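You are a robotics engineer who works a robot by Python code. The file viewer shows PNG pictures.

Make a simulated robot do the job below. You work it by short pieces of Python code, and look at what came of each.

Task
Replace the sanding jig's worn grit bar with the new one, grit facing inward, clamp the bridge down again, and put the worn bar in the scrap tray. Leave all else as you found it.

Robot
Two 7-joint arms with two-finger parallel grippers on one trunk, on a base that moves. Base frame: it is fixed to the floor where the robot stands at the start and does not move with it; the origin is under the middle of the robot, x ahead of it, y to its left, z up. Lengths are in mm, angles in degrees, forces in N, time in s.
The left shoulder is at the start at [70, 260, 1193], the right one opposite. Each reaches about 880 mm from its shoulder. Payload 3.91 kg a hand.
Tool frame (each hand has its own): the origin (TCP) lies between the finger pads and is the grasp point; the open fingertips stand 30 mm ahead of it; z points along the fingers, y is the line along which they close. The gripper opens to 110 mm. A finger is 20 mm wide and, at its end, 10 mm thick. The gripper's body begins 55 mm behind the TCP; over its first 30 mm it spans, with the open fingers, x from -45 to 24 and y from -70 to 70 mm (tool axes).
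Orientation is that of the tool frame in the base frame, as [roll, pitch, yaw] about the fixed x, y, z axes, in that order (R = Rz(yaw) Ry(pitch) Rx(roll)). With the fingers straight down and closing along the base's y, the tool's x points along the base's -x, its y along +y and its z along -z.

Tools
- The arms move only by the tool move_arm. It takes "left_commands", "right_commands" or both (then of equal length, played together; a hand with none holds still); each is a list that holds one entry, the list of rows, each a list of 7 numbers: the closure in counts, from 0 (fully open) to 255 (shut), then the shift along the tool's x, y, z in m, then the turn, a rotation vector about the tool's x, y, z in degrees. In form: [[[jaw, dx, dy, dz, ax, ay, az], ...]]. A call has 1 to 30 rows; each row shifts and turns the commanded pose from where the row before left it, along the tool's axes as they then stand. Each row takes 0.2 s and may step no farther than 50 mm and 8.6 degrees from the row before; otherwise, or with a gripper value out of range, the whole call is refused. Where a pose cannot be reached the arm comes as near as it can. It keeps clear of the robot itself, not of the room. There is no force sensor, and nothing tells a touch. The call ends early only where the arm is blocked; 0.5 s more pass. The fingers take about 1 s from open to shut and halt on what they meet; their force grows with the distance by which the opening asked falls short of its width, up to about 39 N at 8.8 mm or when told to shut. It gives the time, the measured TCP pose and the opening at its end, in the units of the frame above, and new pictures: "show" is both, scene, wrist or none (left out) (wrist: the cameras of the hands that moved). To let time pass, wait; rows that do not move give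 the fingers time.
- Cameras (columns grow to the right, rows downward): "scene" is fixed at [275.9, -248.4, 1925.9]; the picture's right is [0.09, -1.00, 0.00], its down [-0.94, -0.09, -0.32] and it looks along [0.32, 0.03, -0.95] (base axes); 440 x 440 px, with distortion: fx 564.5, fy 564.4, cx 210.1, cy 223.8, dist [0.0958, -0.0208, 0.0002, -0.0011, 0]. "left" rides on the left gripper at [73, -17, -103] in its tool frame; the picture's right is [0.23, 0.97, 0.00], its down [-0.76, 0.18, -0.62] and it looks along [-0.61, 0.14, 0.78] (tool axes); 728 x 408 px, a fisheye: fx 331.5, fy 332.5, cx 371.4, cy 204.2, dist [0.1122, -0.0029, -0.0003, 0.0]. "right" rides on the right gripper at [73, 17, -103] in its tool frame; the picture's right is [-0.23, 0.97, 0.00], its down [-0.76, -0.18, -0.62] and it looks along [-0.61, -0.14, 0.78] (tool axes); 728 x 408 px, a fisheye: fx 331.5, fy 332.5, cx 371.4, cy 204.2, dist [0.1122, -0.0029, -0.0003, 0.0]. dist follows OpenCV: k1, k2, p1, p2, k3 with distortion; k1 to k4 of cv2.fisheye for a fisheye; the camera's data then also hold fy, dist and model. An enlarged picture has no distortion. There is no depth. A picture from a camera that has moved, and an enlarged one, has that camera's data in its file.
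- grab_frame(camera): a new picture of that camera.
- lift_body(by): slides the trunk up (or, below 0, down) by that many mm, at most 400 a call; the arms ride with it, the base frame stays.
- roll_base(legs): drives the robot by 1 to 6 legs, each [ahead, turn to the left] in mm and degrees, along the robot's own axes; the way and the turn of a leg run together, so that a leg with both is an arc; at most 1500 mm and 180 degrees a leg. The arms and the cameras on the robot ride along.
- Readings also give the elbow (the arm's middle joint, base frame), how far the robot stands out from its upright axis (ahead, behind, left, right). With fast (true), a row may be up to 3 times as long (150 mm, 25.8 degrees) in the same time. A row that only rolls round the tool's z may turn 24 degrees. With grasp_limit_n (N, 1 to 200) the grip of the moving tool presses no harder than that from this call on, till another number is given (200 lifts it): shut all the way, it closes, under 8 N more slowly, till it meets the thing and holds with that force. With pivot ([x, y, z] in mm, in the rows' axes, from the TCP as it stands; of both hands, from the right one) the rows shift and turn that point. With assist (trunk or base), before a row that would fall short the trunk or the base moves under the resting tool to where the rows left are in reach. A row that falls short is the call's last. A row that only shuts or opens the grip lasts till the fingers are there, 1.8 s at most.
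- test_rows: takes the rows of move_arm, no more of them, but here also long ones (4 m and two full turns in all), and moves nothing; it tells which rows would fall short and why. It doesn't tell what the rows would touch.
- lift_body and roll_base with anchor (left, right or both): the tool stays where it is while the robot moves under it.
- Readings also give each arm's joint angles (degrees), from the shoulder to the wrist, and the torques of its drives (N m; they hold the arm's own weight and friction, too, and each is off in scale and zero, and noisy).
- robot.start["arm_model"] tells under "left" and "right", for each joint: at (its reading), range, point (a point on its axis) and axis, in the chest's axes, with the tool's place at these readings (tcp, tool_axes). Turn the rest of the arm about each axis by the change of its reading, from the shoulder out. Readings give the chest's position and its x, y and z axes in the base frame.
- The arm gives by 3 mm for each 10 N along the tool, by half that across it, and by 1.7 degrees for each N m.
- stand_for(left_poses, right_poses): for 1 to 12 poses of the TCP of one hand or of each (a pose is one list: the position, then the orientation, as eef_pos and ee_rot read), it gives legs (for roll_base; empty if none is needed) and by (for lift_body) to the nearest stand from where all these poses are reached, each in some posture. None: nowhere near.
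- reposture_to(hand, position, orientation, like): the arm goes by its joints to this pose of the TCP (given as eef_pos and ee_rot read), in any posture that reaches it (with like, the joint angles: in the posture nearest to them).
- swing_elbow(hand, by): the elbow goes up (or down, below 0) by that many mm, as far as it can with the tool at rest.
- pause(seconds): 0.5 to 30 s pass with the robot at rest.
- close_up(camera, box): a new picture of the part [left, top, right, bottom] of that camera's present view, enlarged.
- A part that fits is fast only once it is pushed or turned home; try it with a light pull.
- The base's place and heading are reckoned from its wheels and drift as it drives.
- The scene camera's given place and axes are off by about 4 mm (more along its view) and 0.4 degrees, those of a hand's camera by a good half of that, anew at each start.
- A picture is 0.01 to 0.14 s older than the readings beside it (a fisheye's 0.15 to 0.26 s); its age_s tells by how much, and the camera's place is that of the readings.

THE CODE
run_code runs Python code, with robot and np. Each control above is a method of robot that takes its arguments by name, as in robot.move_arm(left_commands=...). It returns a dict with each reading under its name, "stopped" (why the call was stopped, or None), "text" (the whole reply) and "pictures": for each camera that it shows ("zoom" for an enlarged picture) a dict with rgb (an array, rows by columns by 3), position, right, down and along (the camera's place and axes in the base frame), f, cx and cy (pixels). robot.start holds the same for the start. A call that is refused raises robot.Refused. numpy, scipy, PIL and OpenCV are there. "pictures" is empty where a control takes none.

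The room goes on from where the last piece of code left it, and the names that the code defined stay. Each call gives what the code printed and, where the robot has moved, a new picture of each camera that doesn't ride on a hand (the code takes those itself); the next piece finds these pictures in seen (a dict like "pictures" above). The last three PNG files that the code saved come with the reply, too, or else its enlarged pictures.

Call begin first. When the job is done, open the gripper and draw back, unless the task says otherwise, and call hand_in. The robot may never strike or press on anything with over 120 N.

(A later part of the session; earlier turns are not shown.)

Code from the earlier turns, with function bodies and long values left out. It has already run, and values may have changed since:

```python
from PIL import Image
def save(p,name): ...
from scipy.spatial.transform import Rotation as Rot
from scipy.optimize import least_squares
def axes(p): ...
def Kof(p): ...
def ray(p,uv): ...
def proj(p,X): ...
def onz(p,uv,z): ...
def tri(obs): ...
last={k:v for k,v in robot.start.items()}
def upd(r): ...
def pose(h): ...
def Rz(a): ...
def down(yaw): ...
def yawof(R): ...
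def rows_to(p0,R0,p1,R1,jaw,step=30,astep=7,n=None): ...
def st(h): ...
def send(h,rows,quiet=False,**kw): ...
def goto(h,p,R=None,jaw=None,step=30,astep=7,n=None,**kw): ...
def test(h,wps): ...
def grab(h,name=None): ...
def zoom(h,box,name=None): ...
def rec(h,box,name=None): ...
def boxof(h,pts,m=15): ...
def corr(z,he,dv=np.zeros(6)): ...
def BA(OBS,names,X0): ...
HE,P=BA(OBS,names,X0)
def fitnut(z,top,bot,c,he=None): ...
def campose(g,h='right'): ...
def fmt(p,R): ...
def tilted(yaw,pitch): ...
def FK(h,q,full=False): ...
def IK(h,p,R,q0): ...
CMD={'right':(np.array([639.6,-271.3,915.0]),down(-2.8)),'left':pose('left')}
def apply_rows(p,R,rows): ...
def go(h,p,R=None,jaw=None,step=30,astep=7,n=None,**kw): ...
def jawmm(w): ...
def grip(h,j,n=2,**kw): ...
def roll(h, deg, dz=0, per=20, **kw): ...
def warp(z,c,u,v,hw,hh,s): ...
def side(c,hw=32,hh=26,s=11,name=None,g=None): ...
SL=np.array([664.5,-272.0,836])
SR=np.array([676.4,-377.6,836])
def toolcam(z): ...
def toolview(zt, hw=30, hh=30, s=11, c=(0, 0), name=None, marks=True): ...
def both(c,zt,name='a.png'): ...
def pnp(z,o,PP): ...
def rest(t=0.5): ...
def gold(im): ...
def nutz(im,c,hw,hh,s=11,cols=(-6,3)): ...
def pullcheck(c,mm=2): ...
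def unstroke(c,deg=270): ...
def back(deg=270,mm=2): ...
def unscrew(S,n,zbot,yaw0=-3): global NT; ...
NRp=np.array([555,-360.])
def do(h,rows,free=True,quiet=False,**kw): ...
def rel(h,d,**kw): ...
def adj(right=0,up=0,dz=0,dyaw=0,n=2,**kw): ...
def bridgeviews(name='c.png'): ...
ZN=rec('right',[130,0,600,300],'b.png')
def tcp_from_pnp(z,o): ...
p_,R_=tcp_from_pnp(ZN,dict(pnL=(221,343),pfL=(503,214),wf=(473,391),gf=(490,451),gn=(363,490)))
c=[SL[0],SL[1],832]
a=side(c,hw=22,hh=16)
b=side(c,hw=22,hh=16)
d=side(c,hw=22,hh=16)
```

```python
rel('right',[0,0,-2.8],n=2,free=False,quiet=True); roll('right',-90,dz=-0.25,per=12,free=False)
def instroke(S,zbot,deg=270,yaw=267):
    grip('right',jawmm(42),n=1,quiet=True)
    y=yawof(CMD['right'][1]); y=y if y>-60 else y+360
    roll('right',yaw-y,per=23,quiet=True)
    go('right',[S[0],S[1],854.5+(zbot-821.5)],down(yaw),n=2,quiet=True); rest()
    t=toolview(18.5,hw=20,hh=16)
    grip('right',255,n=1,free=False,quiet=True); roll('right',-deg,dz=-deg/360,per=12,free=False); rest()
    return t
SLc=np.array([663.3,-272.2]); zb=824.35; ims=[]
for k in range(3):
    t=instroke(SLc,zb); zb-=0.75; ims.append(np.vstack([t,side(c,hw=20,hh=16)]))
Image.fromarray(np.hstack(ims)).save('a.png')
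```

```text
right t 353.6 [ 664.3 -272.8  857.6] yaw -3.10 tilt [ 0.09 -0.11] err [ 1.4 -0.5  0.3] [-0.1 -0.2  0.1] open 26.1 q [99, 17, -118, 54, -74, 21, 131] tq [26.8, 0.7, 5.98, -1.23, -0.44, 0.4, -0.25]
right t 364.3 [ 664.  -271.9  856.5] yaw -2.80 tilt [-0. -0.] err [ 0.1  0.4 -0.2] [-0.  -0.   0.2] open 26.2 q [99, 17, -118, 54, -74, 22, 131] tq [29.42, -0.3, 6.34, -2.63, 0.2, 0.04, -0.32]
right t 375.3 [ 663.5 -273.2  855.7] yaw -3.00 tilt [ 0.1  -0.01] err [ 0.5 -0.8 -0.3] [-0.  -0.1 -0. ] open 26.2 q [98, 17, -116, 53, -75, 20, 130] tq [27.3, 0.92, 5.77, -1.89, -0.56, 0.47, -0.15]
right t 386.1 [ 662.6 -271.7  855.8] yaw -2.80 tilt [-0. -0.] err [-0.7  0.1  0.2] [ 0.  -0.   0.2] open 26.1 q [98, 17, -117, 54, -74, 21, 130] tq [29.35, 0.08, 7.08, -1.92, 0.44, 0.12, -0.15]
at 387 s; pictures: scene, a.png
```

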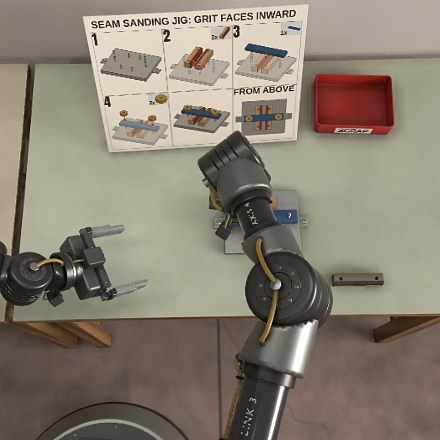

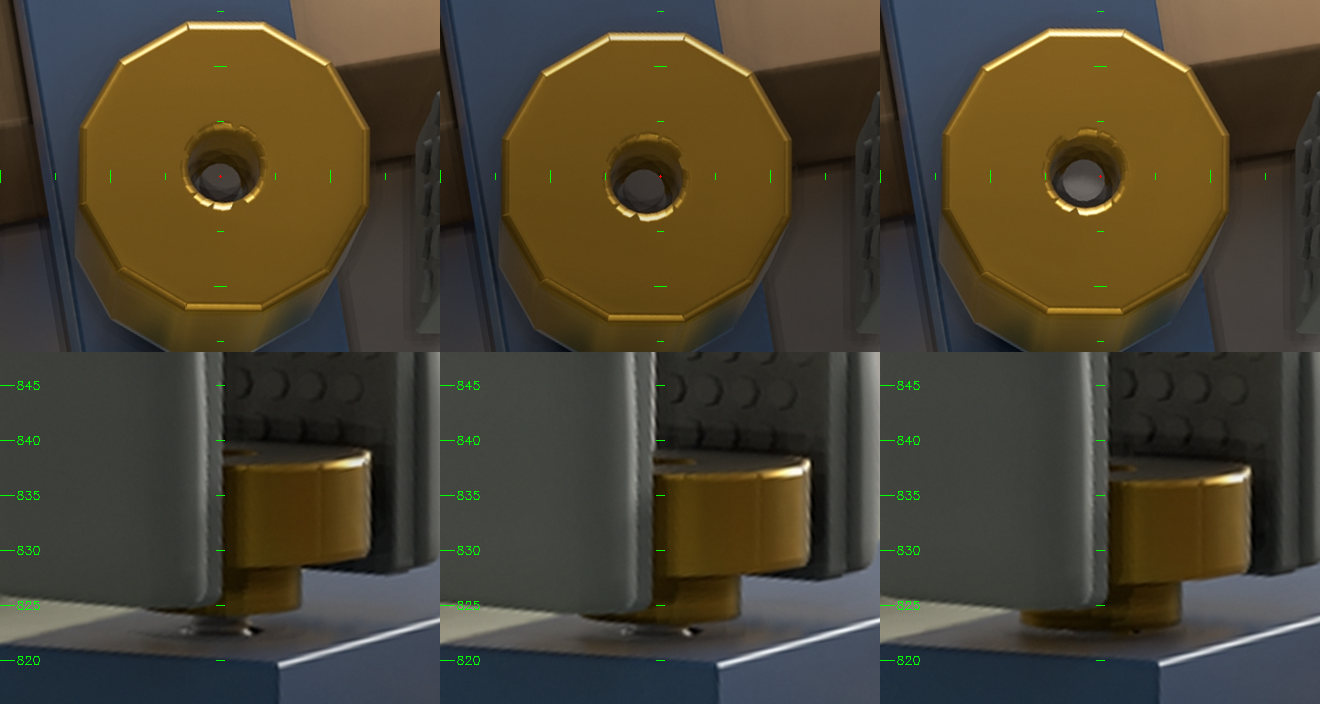

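```python
grip('right',jawmm(45),n=1,quiet=True); rel('right',[0,0,40],step=12); roll('right',180,per=23,quiet=True)
go('right',[*NRp,890],down(240)); go('right',[*NRp,835],down(270),step=15); rest()
toolview(835-794.3,hw=30,hh=26,name='c.png')
```

```text
right t 388.6 [ 662.4 -271.7  897.2] yaw -3.10 tilt [-0.01 -0.2 ] err [-1.1  0.   0.8] [-0.1 -0.  -0.1] open 45.4 q [104, 17, -121, 56, -75, 26, 132] tq [27.73, 0.39, 6.16, -2.56, 0.06, 0.03, -0.14]
right t 393.2 [ 555.3 -359.8  889.6] yaw -119.80 tilt [ 0. -0.] err [ 0.3  0.2 -0.4] [-0.  -0.   0.2] open 45.4 q [113, 39, -126, 93, -68, 16, -99] tq [22.84, -3.12, 7.29, -1.81, 0.05, 0.2, -0.29]
right t 394.7 [ 556.3 -360.1  833.6] yaw -90.00 tilt [ 0.1 -0. ] err [ 1.3 -0.1 -1.4] [-0.  -0.1 -0. ] open 45.4 q [106, 40, -125, 92, -65, 11, -129] tq [22.39, -2.12, 7.76, -0.32, 0.08, 0.06, -0.22]
at 395 s; pictures: scene, c.png
```

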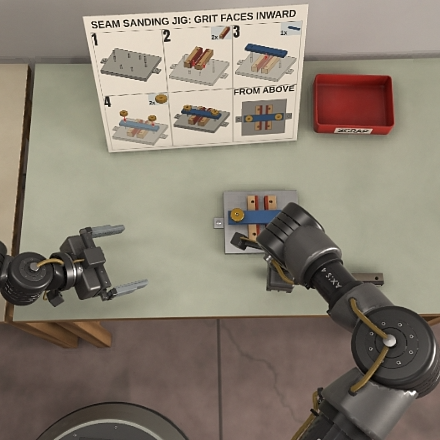

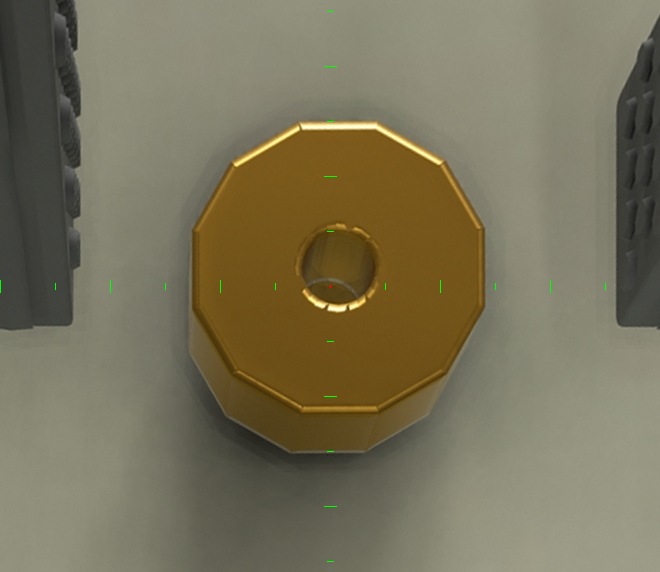

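```python
adj(up=1.4,right=0.8,dyaw=0.3,dz=813.0-CMD['right'][0][2],n=5); rest()
a=toolview(18.5,hw=20,hh=24)
grip('right',255,n=1,free=False); rel('right',[0,0,20],step=7); go('right',[*NRp,895],down(267)); go('right',[676.0,-379,895],down(267)); go('right',[676.0,-379,873],down(267),step=7); rest()
Image.fromarray(np.hstack([a,side([SR[0],SR[1],840],hw=30,hh=24),toolview(18.5,hw=30,hh=24)])).save('a.png')
ZN=rec('right',[230,30,520,260],'b.png')
```

```text
right t 396.6 [ 553.5 -362.3  813.4] yaw -90.10 tilt [ 0.1 -0. ] err [-1.2 -0.9  0.4] [ 0.  -0.1 -0.4] open 45.4 q [104, 40, -125, 91, -63, 10, -130] tq [22.37, -0.97, 7.88, -0.45, 0.27, 0.03, -0.21]
right t 397.9 [ 553.7 -362.7  813.3] yaw -89.60 tilt [0.2 0.1] err [-0.6 -1.   0.2] [ 0.1 -0.1  0.2] open 26.5 q [104, 40, -126, 91, -63, 10, -130] tq [23.68, -1.56, 7.91, -1.27, 0.06, 0.19, -0.23]
right t 399.0 [ 555.3 -361.   833.2] yaw -89.70 tilt [0.2 0.1] err [1.  0.7 0.1] [ 0.1 -0.1  0.1] open 26.5 q [106, 40, -125, 92, -65, 11, -130] tq [23.12, -2.41, 7.85, -1.39, 0.1, 0.12, -0.24]
right t 400.0 [ 552.1 -360.2  894.9] yaw -92.70 tilt [-0.  -0.1] err [-2.9 -0.2 -0.1] [-0.1  0.   0.3] open 26.5 q [112, 40, -123, 93, -71, 16, -127] tq [22.35, -3.52, 7.49, -1.73, 0.07, 0.25, -0.26]
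right t 401.7 [ 676.6 -379.5  895.2] yaw -93.10 tilt [-0.1   0.01] err [ 0.6 -0.5  0.2] [ 0.   0.1 -0.1] open 26.5 q [104, 20, -135, 44, -70, 38, -151] tq [28.67, -0.56, 4.87, -3.57, 0.1, 0.07, -0.26]
right t 402.9 [ 676.5 -379.1  872.5] yaw -93.10 tilt [-0.2   0.01] err [ 0.5 -0.1 -0.5] [ 0.   0.2 -0.1] open 26.5 q [102, 20, -134, 44, -68, 36, -150] tq [28.33, -0.4, 4.75, -3.39, 0.18, 0.11, -0.22]
at 403 s; pictures: scene, a.png, b.png
```

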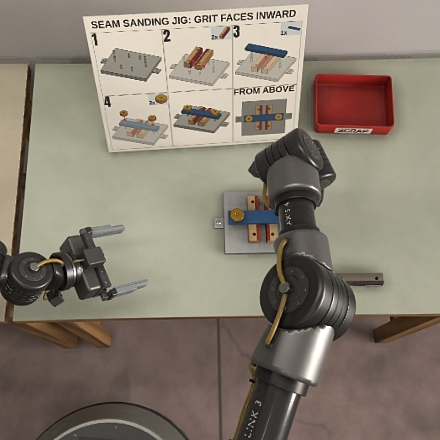

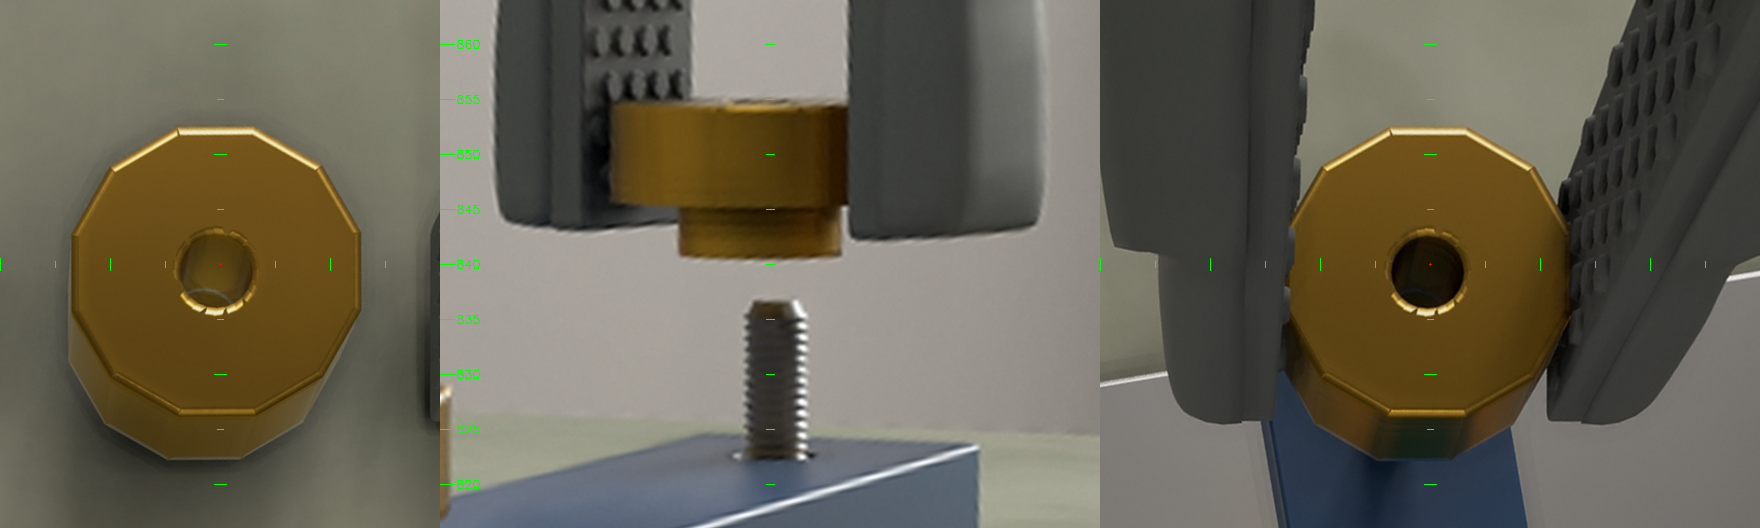

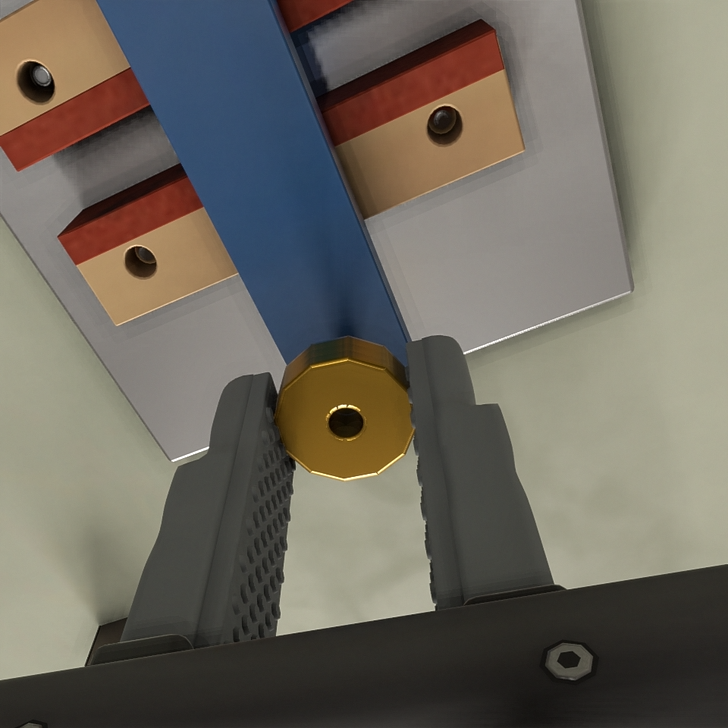

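```python
def pnp3(z,o):
    z=dict(z); z['tcp']=campose(z)
    s=least_squares(lambda dv:np.r_[(proj(corr(z,HE,dv),[P[k] for k in o])-np.array(list(o.values()))).ravel()/1.5,dv[3:]/0.1],np.zeros(6))
    p,R=z['tcp']; print(s.x,s.fun); return p+s.x[:3],Rot.from_rotvec(s.x[3:],degrees=True)*R
p_,R_=pnp3(ZN,dict(pnR=(172,461),pfR=(632,291),gn=(141,261),gf=(445,124)))
print(fmt(p_,R_),'nut bottom centre',p_+R_.apply([0.3,0.2,32.8]),'stud',P['sR'])
```

```text
[-1.62  1.42  0.32  0.01 -0.   -0.  ] [-0.21 -0.36  0.18 -0.31 -0.14  0.14  0.13  0.36  0.11 -0.03 -0.03]
[ 676.8 -376.2  873.2] yaw -93.19 tilt [-0.12  0.04] nut bottom centre [ 676.93 -375.88  840.42] stud [ 676.32 -377.7   836.35]
at 403 s; pictures: none, as the robot has not moved
```

```python
rel('right',[-0.75,-1.8,-1.5],n=2,free=False); rest()
Image.fromarray(np.hstack([side([SR[0],SR[1],840],hw=30,hh=24),toolview(18.5,hw=30,hh=24)])).save('a.png')
ZN=rec('right',[230,30,520,260],'b.png')
```

```text
right t 404.1 [ 674.9 -380.7  871.5] yaw -93.10 tilt [-0.1   0.01] err [-0.5  0.1  0.2] [ 0.   0.  -0.1] open 26.5 q [102, 20, -134, 45, -68, 36, -150] tq [28.07, 0.19, 4.52, -3.53, 0.18, 0.11, -0.24]
at 405 s; pictures: scene, a.png, b.png
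```

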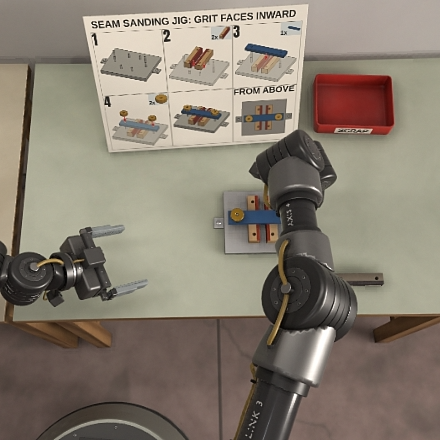

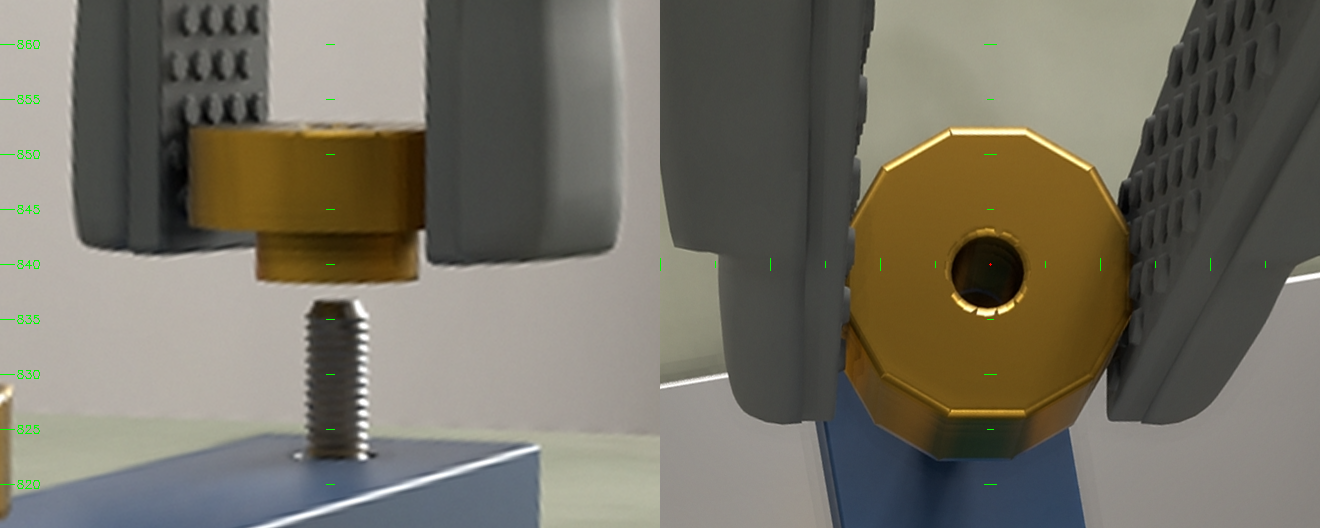

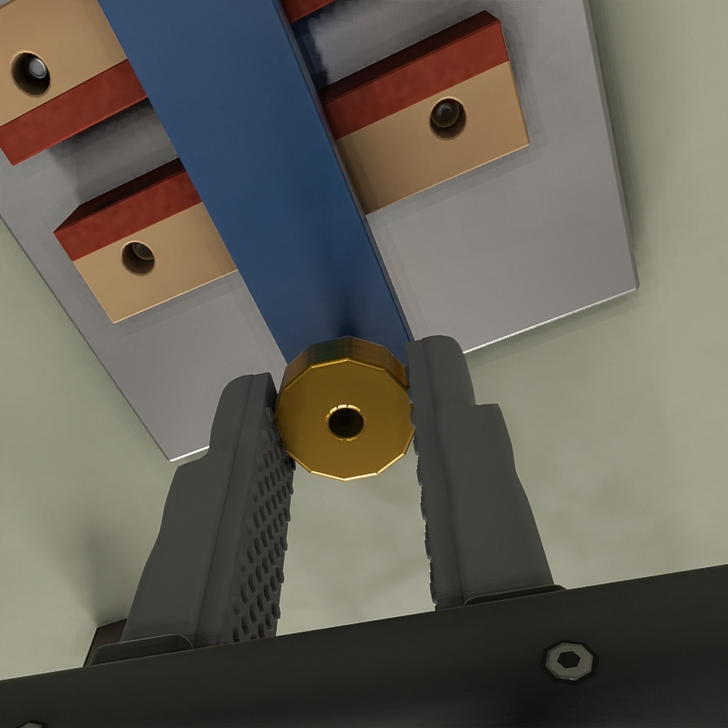

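```python
p_,R_=pnp3(ZN,dict(pnR=(170,461),pfR=(637,288),gn=(138,258),gf=(448,118)))
print('nut bottom centre',p_+R_.apply([0.3,0.2,32.8]),'stud',P['sR'])
rel('right',[0,0,-6],n=6,free=False); rest()
Image.fromarray(np.hstack([side([SR[0],SR[1],838],hw=30,hh=24),toolview(18.5,hw=30,hh=24)])).save('a.png')
```

```text
[-0.44  1.41 -0.47 -0.   -0.01 -0.01] [ 0.   -0.18  0.18  0.24 -0.02 -0.17 -0.13  0.08 -0.02 -0.1  -0.12]
nut bottom centre [ 676.34 -377.38  838.08] stud [ 676.32 -377.7   836.35]
right t 405.9 [ 676.6 -380.6  866. ] yaw -93.10 tilt [-0.1   0.01] err [1.2 0.2 0.7] [ 0.   0.  -0.1] open 26.5 q [101, 20, -134, 44, -68, 36, -150] tq [27.84, -0.92, 4.27, -3.63, 0.22, 0.17, -0.26]
at 406 s; pictures: scene, a.png
```

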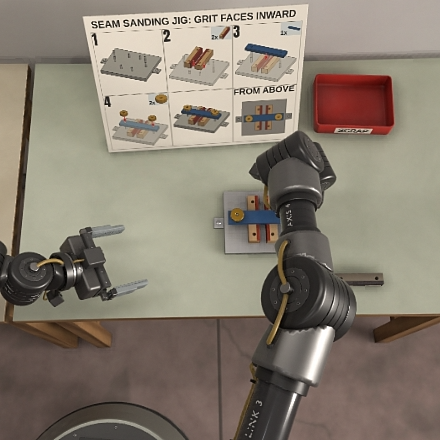

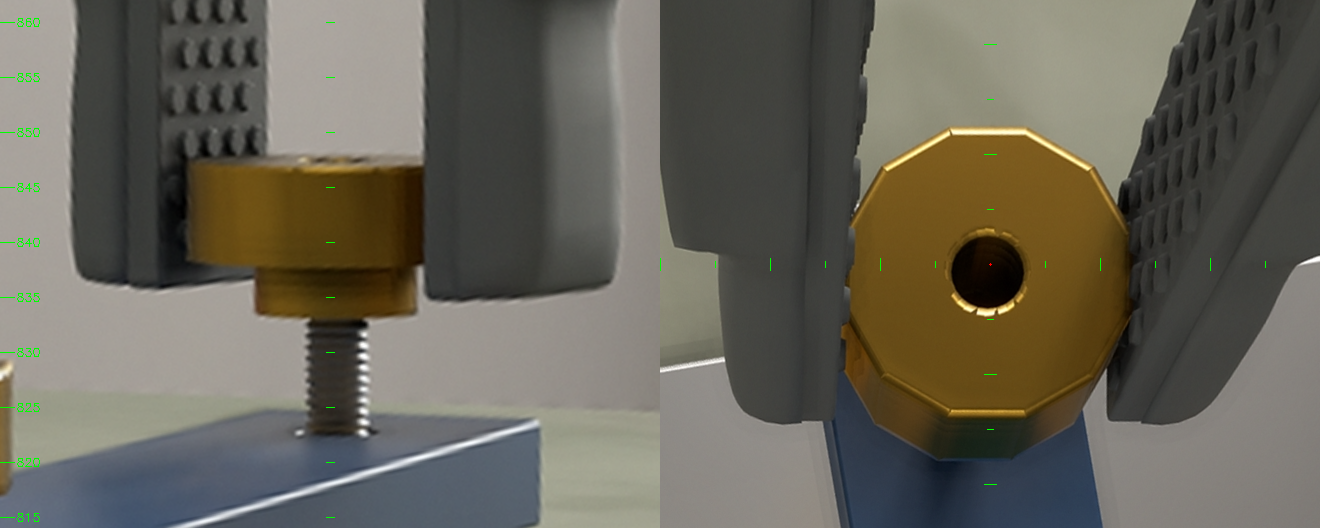

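```python
rel('right',[0,0,-8.8],n=6,free=False); rest()
c=[SR[0],SR[1],832]
a=side(c,hw=22,hh=16); print(nutz(a,c,22,16))
roll('right',-180,dz=-0.5,per=12,free=False); rest()
b=side(c,hw=22,hh=16); print(nutz(b,c,22,16))
rel('right',[0,0,3.5],n=2,free=False); rest()
d=side(c,hw=22,hh=16); print(nutz(d,c,22,16))
Image.fromarray(np.hstack([a,b,d])).save('a.png')
```

```text
right t 407.7 [ 675.8 -381.3  858.7] yaw -93.10 tilt [-0.  0.] err [ 0.4 -0.5  2.2] [-0.  -0.1 -0.1] open 26.5 q [100, 20, -134, 44, -67, 35, -149] tq [25.4, -0.55, 4.08, -3.34, 0.02, 0.24, -0.21]
(np.float64(839.6363636363636), np.float64(826.0))
right t 411.7 [ 676.7 -379.1  856.7] yaw 87.10 tilt [0.02 0.3 ] err [1.3 1.7 0.7] [ 0.3 -0.1  0.1] open 26.5 q [97, 21, -123, 38, -75, 28, 22] tq [25.73, 2.27, 3.7, -2.89, -0.43, -0.48, -0.19]
(np.float64(839.4545454545455), np.float64(825.8181818181819))
right t 412.7 [ 676.8 -379.1  856.7] yaw 87.10 tilt [0.02 0.3 ] err [ 1.4  1.7 -2.8] [ 0.3 -0.1  0.1] open 26.5 q [97, 21, -123, 38, -75, 28, 22] tq [29.99, 2.87, 3.86, -3.47, -0.51, -0.67, -0.14]
(np.float64(839.4545454545455), np.float64(825.7272727272727))
at 413 s; pictures: scene, a.png
```

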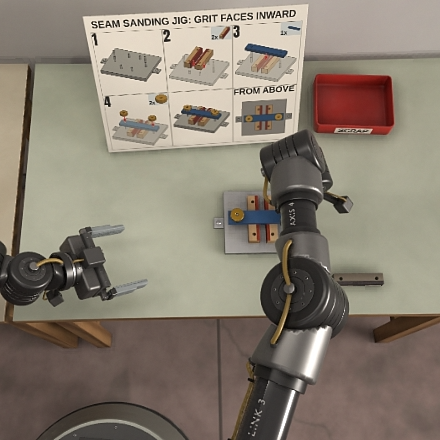

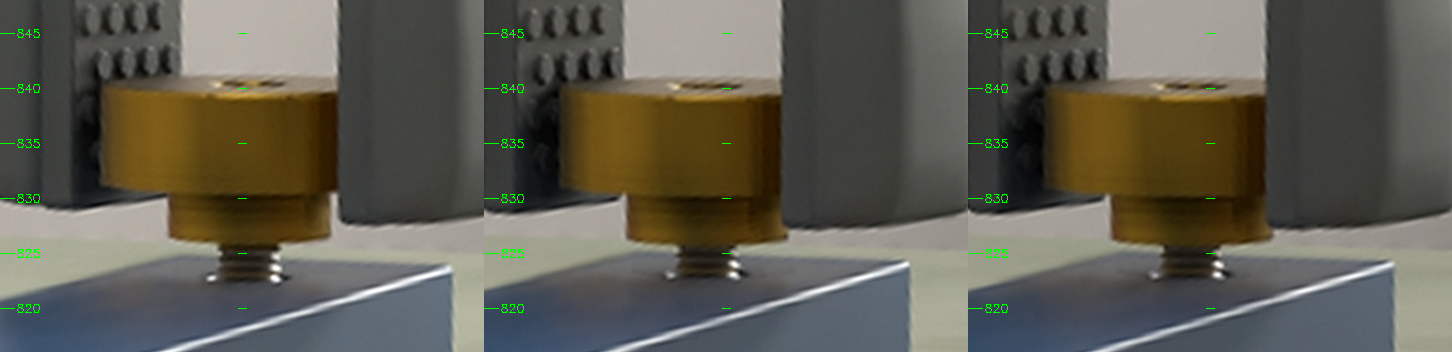

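```python
rel('right',[0.6,0.9,-2.8],n=2,free=False,quiet=True); roll('right',-90,dz=-0.25,per=12,free=False)
SRc=np.array([676.2,-379.6]); zb=824.35; ims=[]
for k in range(3):
    t=instroke(SRc,zb); zb-=0.75; ims.append(np.vstack([t,side(c,hw=20,hh=16)]))
Image.fromarray(np.hstack(ims)).save('a.png')
```

```text
right t 415.9 [ 676.7 -378.6  857.1] yaw -3.10 tilt [ 0.3  -0.02] err [0.7 1.3 0.6] [-0.  -0.4 -0.1] open 26.5 q [97, 20, -124, 38, -75, 28, 113] tq [25.31, 0.63, 4.53, -2.0, -0.45, 0.24, -0.17]
right t 427.5 [ 675.6 -379.1  855.9] yaw -3.30 tilt [-0. -0.] err [-0.7  0.3 -1. ] [-0.1  0.  -0.3] open 26.2 q [98, 21, -124, 39, -75, 29, 114] tq [32.13, -0.14, 5.66, -4.49, 1.06, -0.27, -0.15]
right t 439.4 [ 675.6 -378.8  856.1] yaw -3.10 tilt [0. 0.] err [0.1 0.7 0.2] [-0.  0. -0.] open 26.1 q [97, 20, -123, 38, -75, 28, 112] tq [28.9, 0.55, 4.83, -2.13, -0.41, 0.08, -0.27]
right t 450.3 [ 675.9 -378.9  855.7] yaw -3.20 tilt [-0.1   0.01] err [-0.4  0.7  0.3] [ 0.   0.1 -0.1] open 26.2 q [98, 20, -125, 38, -74, 30, 113] tq [30.12, -0.05, 5.16, -4.49, 0.61, -0.24, -0.27]
at 451 s; pictures: scene, a.png
```

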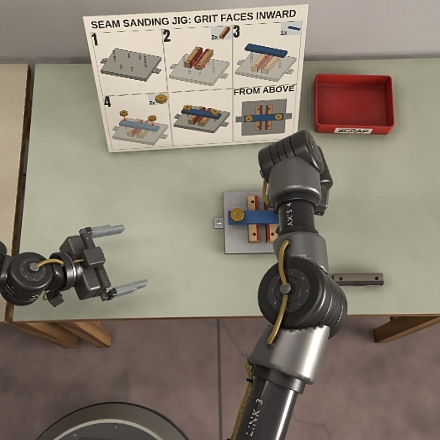

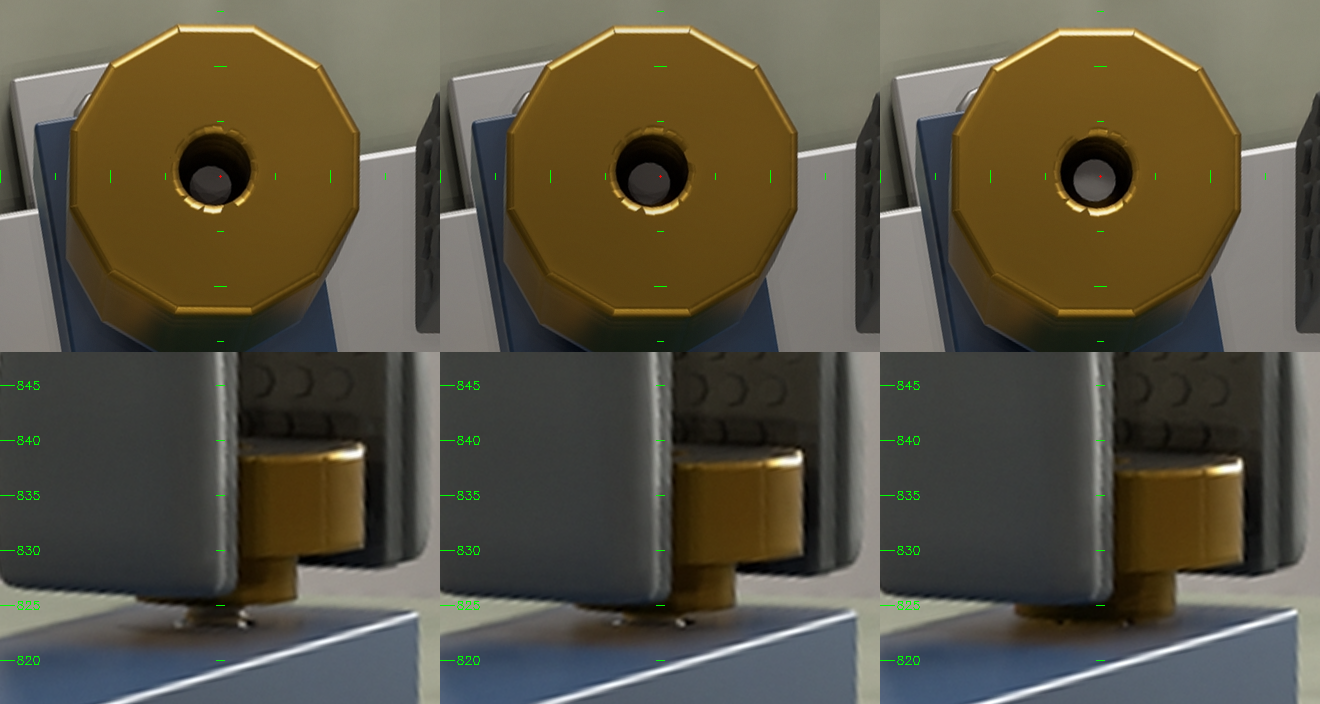

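```python
def regrip_ready(S,yaw=267,z=854.8):
    grip('right',jawmm(42),n=1,quiet=True)
    y=yawof(CMD['right'][1]); y=y if y>-60 else y+360
    if abs(yaw-y)>1: roll('right',yaw-y,per=23,quiet=True)
    go('right',[S[0],S[1],z],down(yaw),n=2,quiet=True); rest()
def gaps(name='a.png'):
    a=side([SL[0],SL[1],825],hw=16,hh=13,s=20); b=side([SR[0],SR[1],825],hw=16,hh=13,s=20); im=np.hstack([a,b])
    if name: Image.fromarray(im).save(name)
    return im
regrip_ready(SRc,z=855); gaps()
```

```text
at 456 s; pictures: scene, a.png
```

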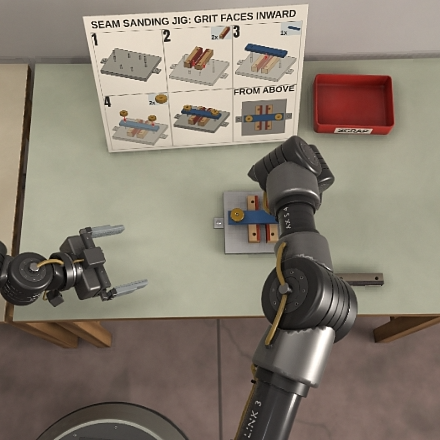

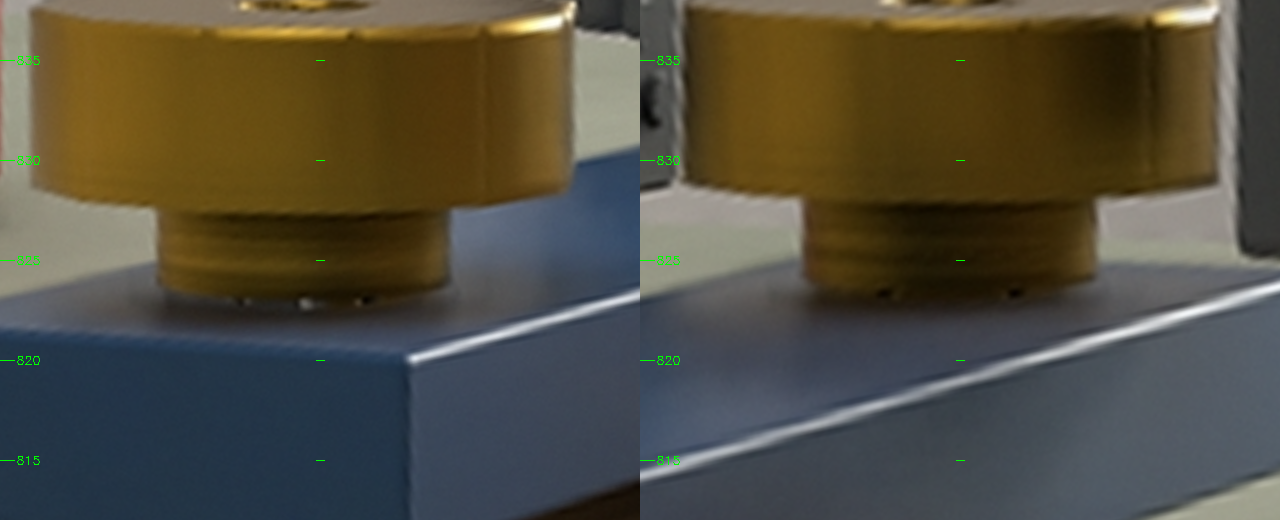

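```python
def tq7(n=3):
    v=[last['right_joint torques'][6]]
    for i in range(n-1): rest(); v.append(last['right_joint torques'][6])
    return float(np.mean(v))
def tighten(steps,limit=0.5):
    tot=0
    for d in steps:
        roll('right',-d,dz=-d/360,per=min(12,max(d/2,2)),free=False,quiet=True); tot+=d; t=tq7()+0.22
        lag=(yawof(pose('right')[1])-yawof(CMD['right'][1])+180)%360-180
        print(tot,'torque %.2f'%t,'lag %.1f'%lag,'open',last['right_opening'],'yaw %.1f'%yawof(pose('right')[1]))
        if t>limit: return tot,True
    return tot,False
grip('right',255,n=1,free=False,quiet=True)
print(tighten([180,30,30,30],0.25))
regrip_ready(SRc,yaw=177,z=855); rel('right',[0,0,35],step=12,quiet=True); gaps('a.png')
go('right',[*SLc,890],down(267)); go('right',[*SLc,855],down(267),step=10); rest(); toolview(18.5,hw=30,hh=24,name='b.png')
```

```text
180 torque 0.06 lag -0.3 open 26.5 yaw 86.6
210 torque 0.06 lag 0.1 open 26.5 yaw 57.0
240 torque 0.02 lag -0.2 open 26.5 yaw 26.7
270 torque 0.09 lag -0.1 open 26.5 yaw -3.2
(270, False)
right t 476.4 [ 662.4 -272.6  889.8] yaw -92.80 tilt [-0.1  -0.09] err [-0.9 -0.4 -0.2] [-0.1  0.1  0.2] open 42.4 q [105, 16, -128, 59, -67, 30, -133] tq [27.03, -0.8, 5.55, -3.23, 0.1, 0.25, -0.14]
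right t 477.6 [ 663.6 -271.7  853.9] yaw -92.90 tilt [-0.1   0.01] err [ 0.3  0.5 -1.1] [0.  0.1 0.1] open 42.4 q [101, 16, -129, 58, -64, 28, -133] tq [27.46, 0.12, 5.75, -2.74, 0.2, 0.11, -0.27]
at 478 s; pictures: scene, a.png, b.png
```

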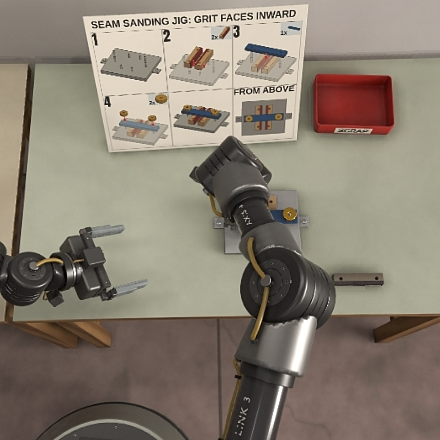

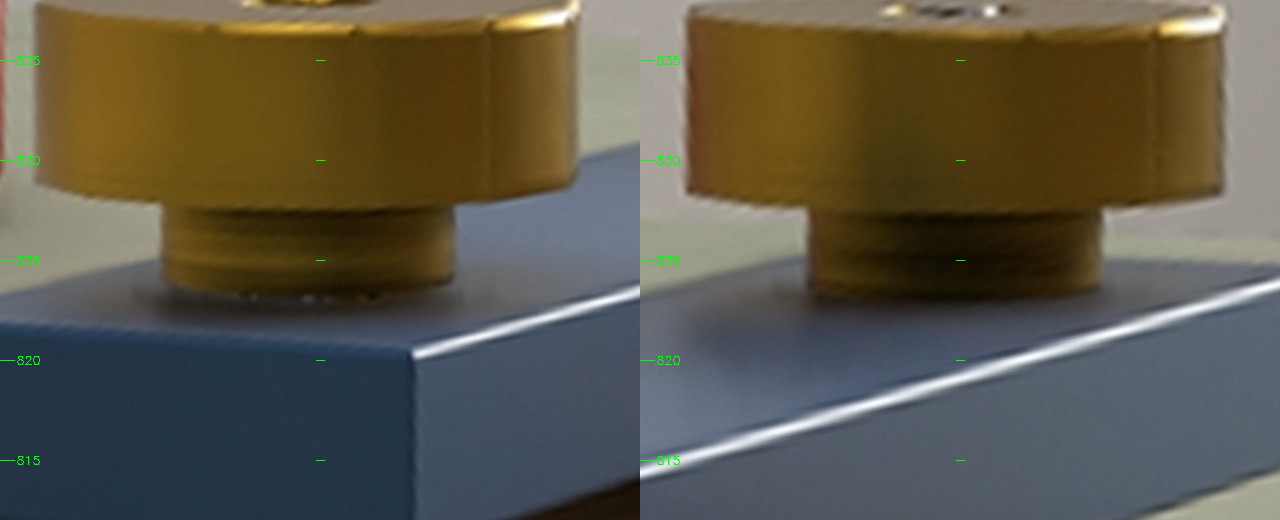

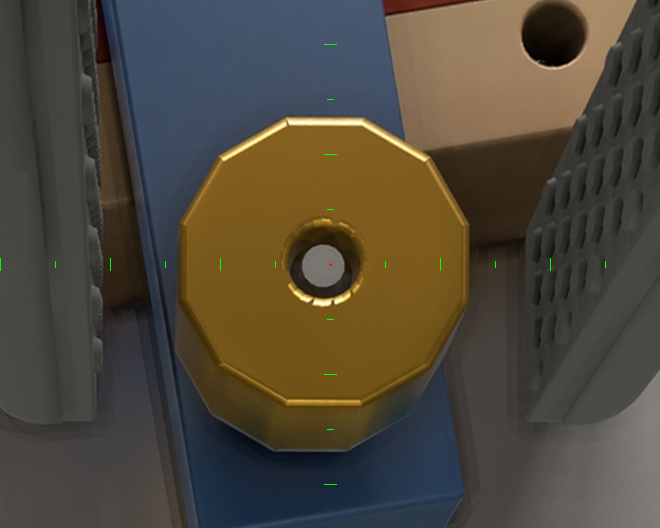

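```python
adj(right=-0.4,dz=0.5,n=1,quiet=True)
grip('right',255,n=1,free=False,quiet=True)
tot,hit=tighten([180,30,30,30],0.25)
if not hit:
    regrip_ready(SLc+[0.3,0],z=854.8); grip('right',255,n=1,free=False,quiet=True)
    print(tighten([10]*12,0.25))
gaps()
```

```text
180 torque 0.01 lag -0.3 open 25.9 yaw 86.8
210 torque 0.01 lag -0.4 open 25.9 yaw 56.7
240 torque 0.04 lag -0.3 open 25.9 yaw 26.8
270 torque -0.05 lag -0.2 open 25.9 yaw -3.1
10 torque 0.02 lag -0.1 open 26.0 yaw -103.1
20 torque 0.05 lag -0.1 open 26.0 yaw -113.1
30 torque 0.04 lag -0.2 open 26.0 yaw -123.2
40 torque 0.01 lag 0.0 open 26.0 yaw -133.0
50 torque 0.02 lag -0.1 open 26.0 yaw -143.1
60 torque 0.05 lag -0.2 open 26.0 yaw -153.2
70 torque 0.03 lag -0.2 open 26.0 yaw -163.2
80 torque 0.02 lag 0.0 open 26.0 yaw -173.0
90 torque 0.09 lag -0.1 open 26.0 yaw 176.9
100 torque 0.05 lag 0.0 open 26.0 yaw 167.0
110 torque 0.04 lag 0.2 open 26.0 yaw 157.2
120 torque 0.05 lag 0.1 open 26.0 yaw 147.1
(120, False)
at 518 s; pictures: scene, a.png
```

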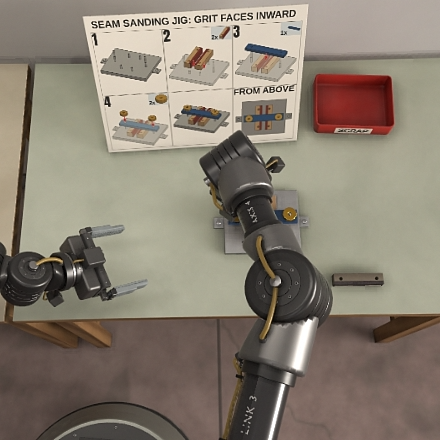

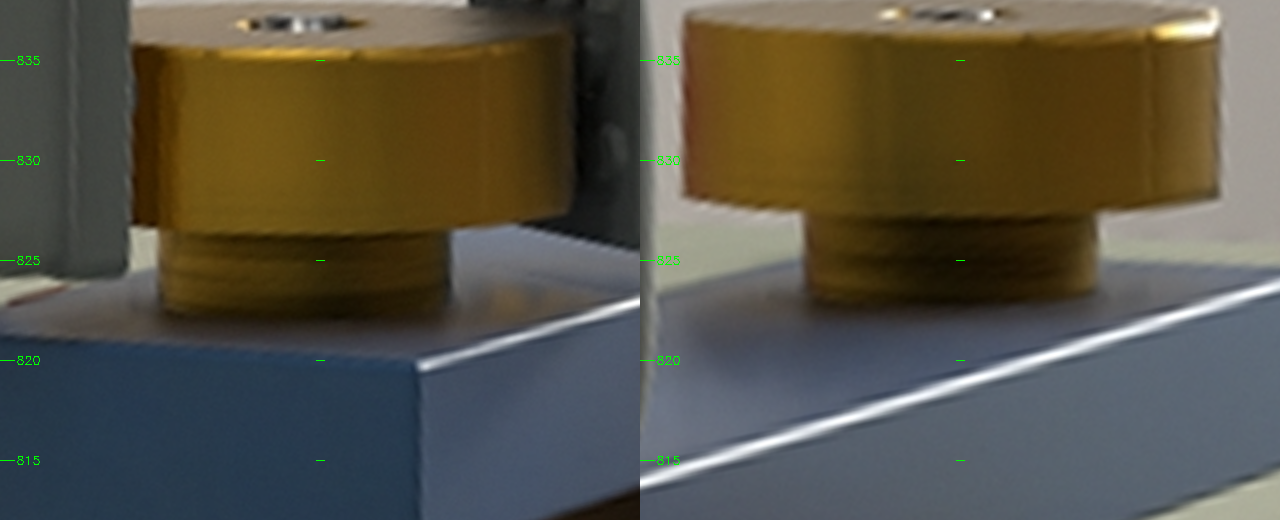

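```python
print(tighten([10]*6,0.25))
gaps()
```

```text
10 torque 0.05 lag 0.3 open 26.0 yaw 137.3
20 torque 0.09 lag -0.1 open 26.0 yaw 126.9
30 torque 0.07 lag 0.0 open 26.0 yaw 117.0
40 torque 0.12 lag -0.2 open 26.0 yaw 106.8
50 torque 0.07 lag 0.1 open 26.0 yaw 97.1
60 torque 0.13 lag 0.3 open 26.0 yaw 87.3
(60, False)
at 528 s; pictures: scene, a.png
```

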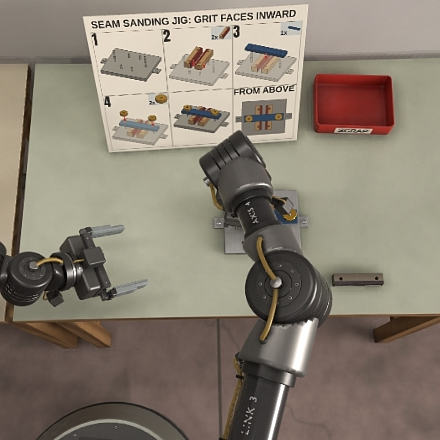

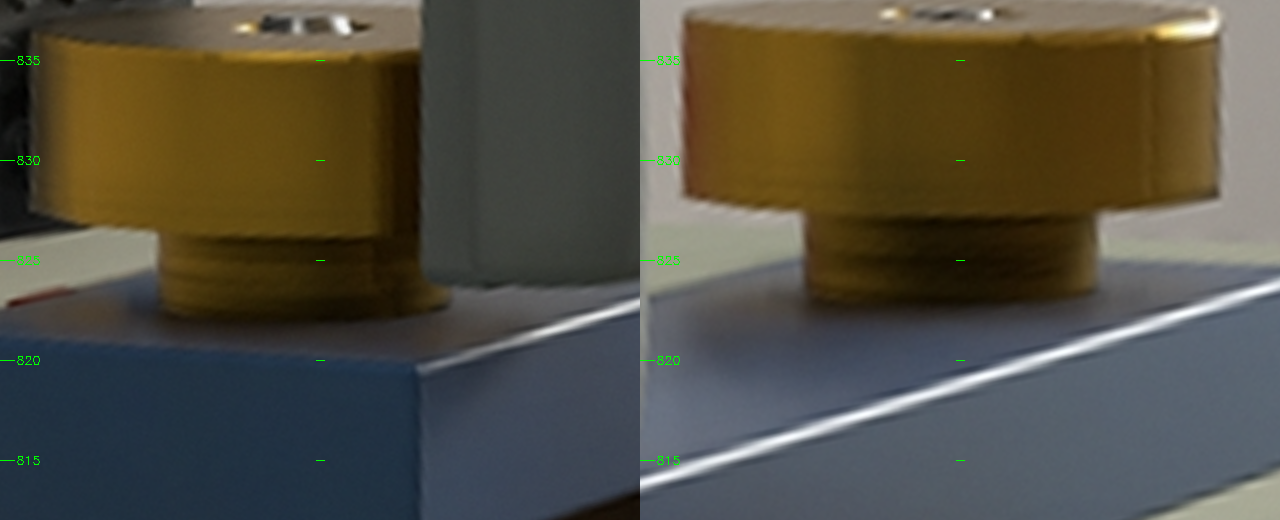

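```python
def switch(S,yaw=267,z=854.6):
    grip('right',jawmm(42),n=1,quiet=True); rel('right',[0,0,28],step=12,quiet=True)
    y=yawof(CMD['right'][1]); y=y if y>-60 else y+360
    if abs(yaw-y)>1: roll('right',yaw-y,per=23,quiet=True)
    go('right',[*S,883],down(yaw),quiet=True); go('right',[*S,z],down(yaw),step=10,quiet=True); rest()
    return toolview(18.5,hw=30,hh=24,name='b.png')
switch(SRc)
grip('right',255,n=1,free=False,quiet=True)
print(tighten([30,30]+[15]*8,0.45))
gaps()
```

```text
30 torque 0.05 lag -0.1 open 26.3 yaw -123.1
60 torque 0.10 lag -0.1 open 26.3 yaw -153.1
75 torque 0.10 lag -0.1 open 26.3 yaw -168.1
90 torque 0.10 lag 0.1 open 26.3 yaw 177.1
105 torque 0.16 lag -0.2 open 26.3 yaw 161.8
120 torque 0.12 lag 0.1 open 26.3 yaw 147.1
135 torque 0.10 lag -0.3 open 26.3 yaw 131.7
150 torque 0.11 lag 0.2 open 26.3 yaw 117.2
165 torque 0.12 lag 0.2 open 26.3 yaw 102.2
180 torque 0.14 lag -0.2 open 26.3 yaw 86.8
(180, False)
at 555 s; pictures: scene, b.png, a.png
```

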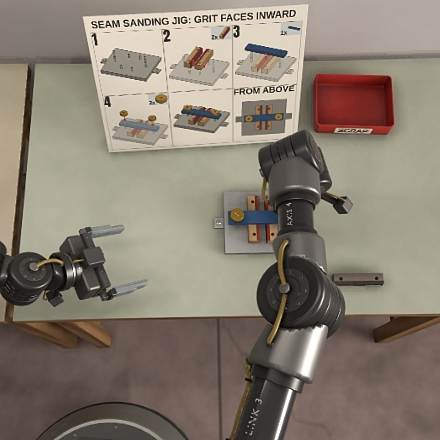

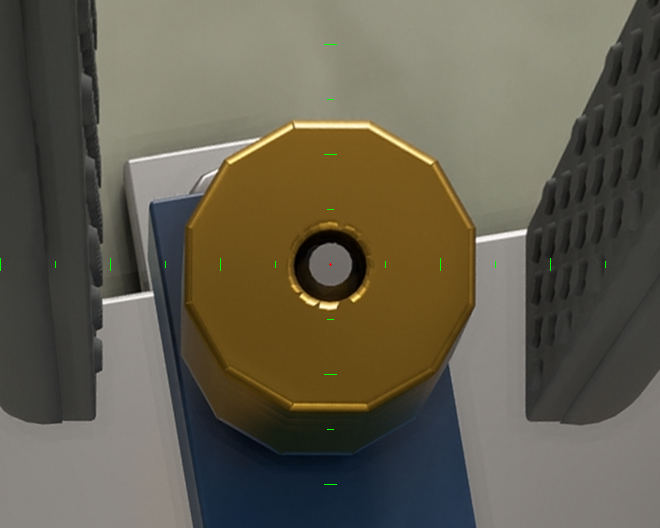

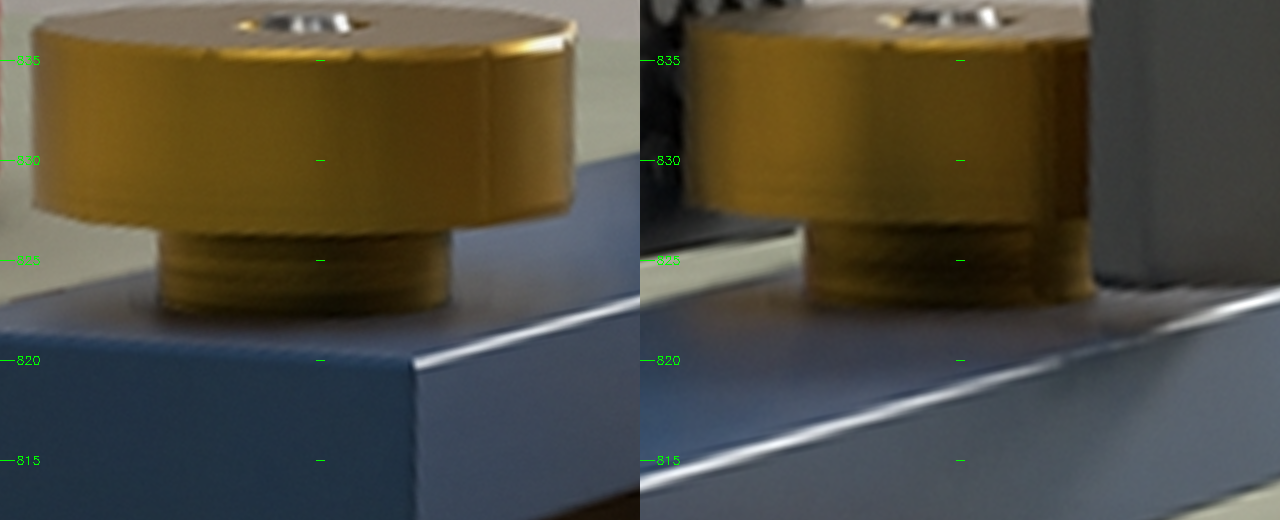

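```python
regrip_ready(SRc,yaw=237,z=855.3); grip('right',255,n=1,free=False,quiet=True)
print(tighten([10]*9,0.4))
gaps()
```

```text
10 torque 0.15 lag 0.0 open 26.4 yaw -133.0
20 torque 0.18 lag -0.0 open 26.4 yaw -143.0
30 torque 0.43 lag 0.6 open 26.8 yaw -152.4
(30, True)
at 565 s; pictures: scene, a.png
```

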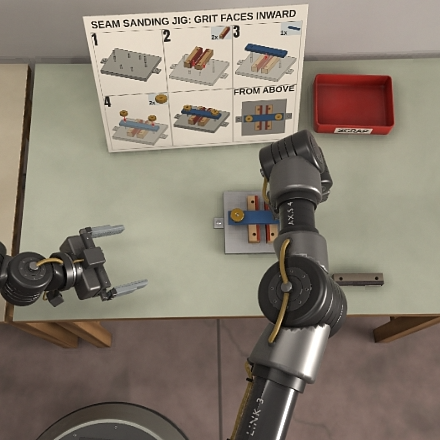

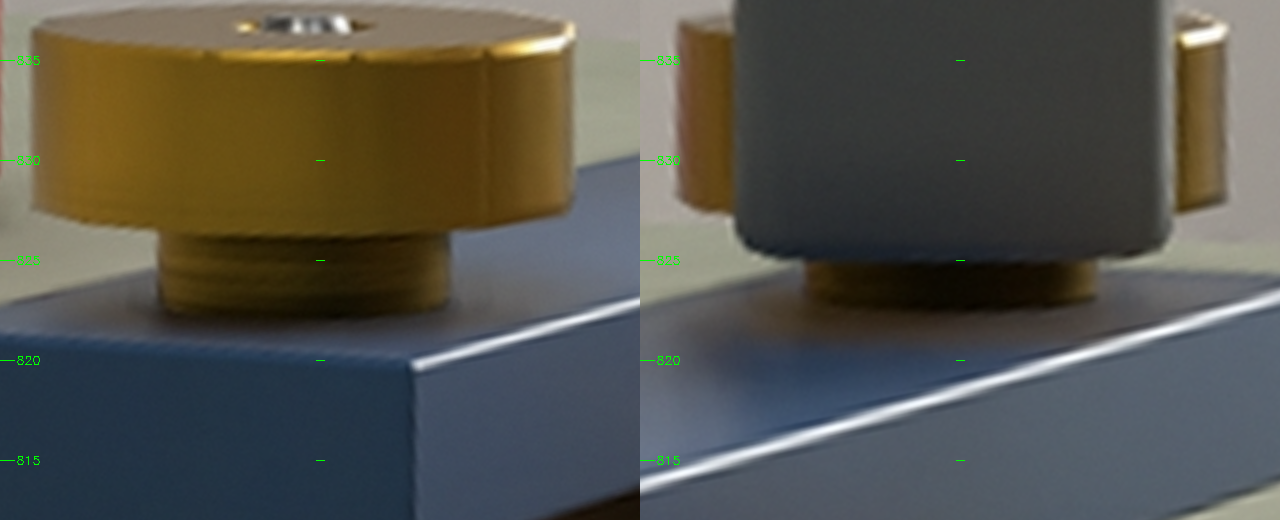

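```python
print(tighten([3],0.4))
switch(SLc+[0.3,0],yaw=237,z=855.0)
grip('right',255,n=1,free=False,quiet=True)
tot,hit=tighten([10]+[6]*14,0.36)
if hit: tighten([3],0.4)
gaps()
```

```text
3 torque 0.32 lag 0.7 open 26.9 yaw -155.3
(3, False)
10 torque 0.17 lag 0.0 open 26.2 yaw -133.0
16 torque 0.16 lag 0.1 open 26.2 yaw -138.9
22 torque 0.19 lag 0.2 open 26.2 yaw -144.8
28 torque 0.21 lag 0.4 open 26.2 yaw -150.6
34 torque 0.19 lag 0.3 open 26.2 yaw -156.7
40 torque 0.23 lag 0.2 open 26.2 yaw -162.8
46 torque 0.23 lag 0.3 open 26.2 yaw -168.7
52 torque 0.17 lag 0.4 open 26.2 yaw -174.6
58 torque 0.20 lag 0.1 open 26.2 yaw 179.1
64 torque 0.24 lag 0.3 open 26.2 yaw 173.3
70 torque 0.24 lag 0.2 open 26.2 yaw 167.2
76 torque 0.16 lag 0.3 open 26.2 yaw 161.3
82 torque 0.26 lag 0.4 open 26.2 yaw 155.4
88 torque 0.27 lag 0.3 open 26.6 yaw 149.3
94 torque 0.23 lag 0.4 open 26.6 yaw 143.4
at 600 s; pictures: scene, b.png, a.png
```

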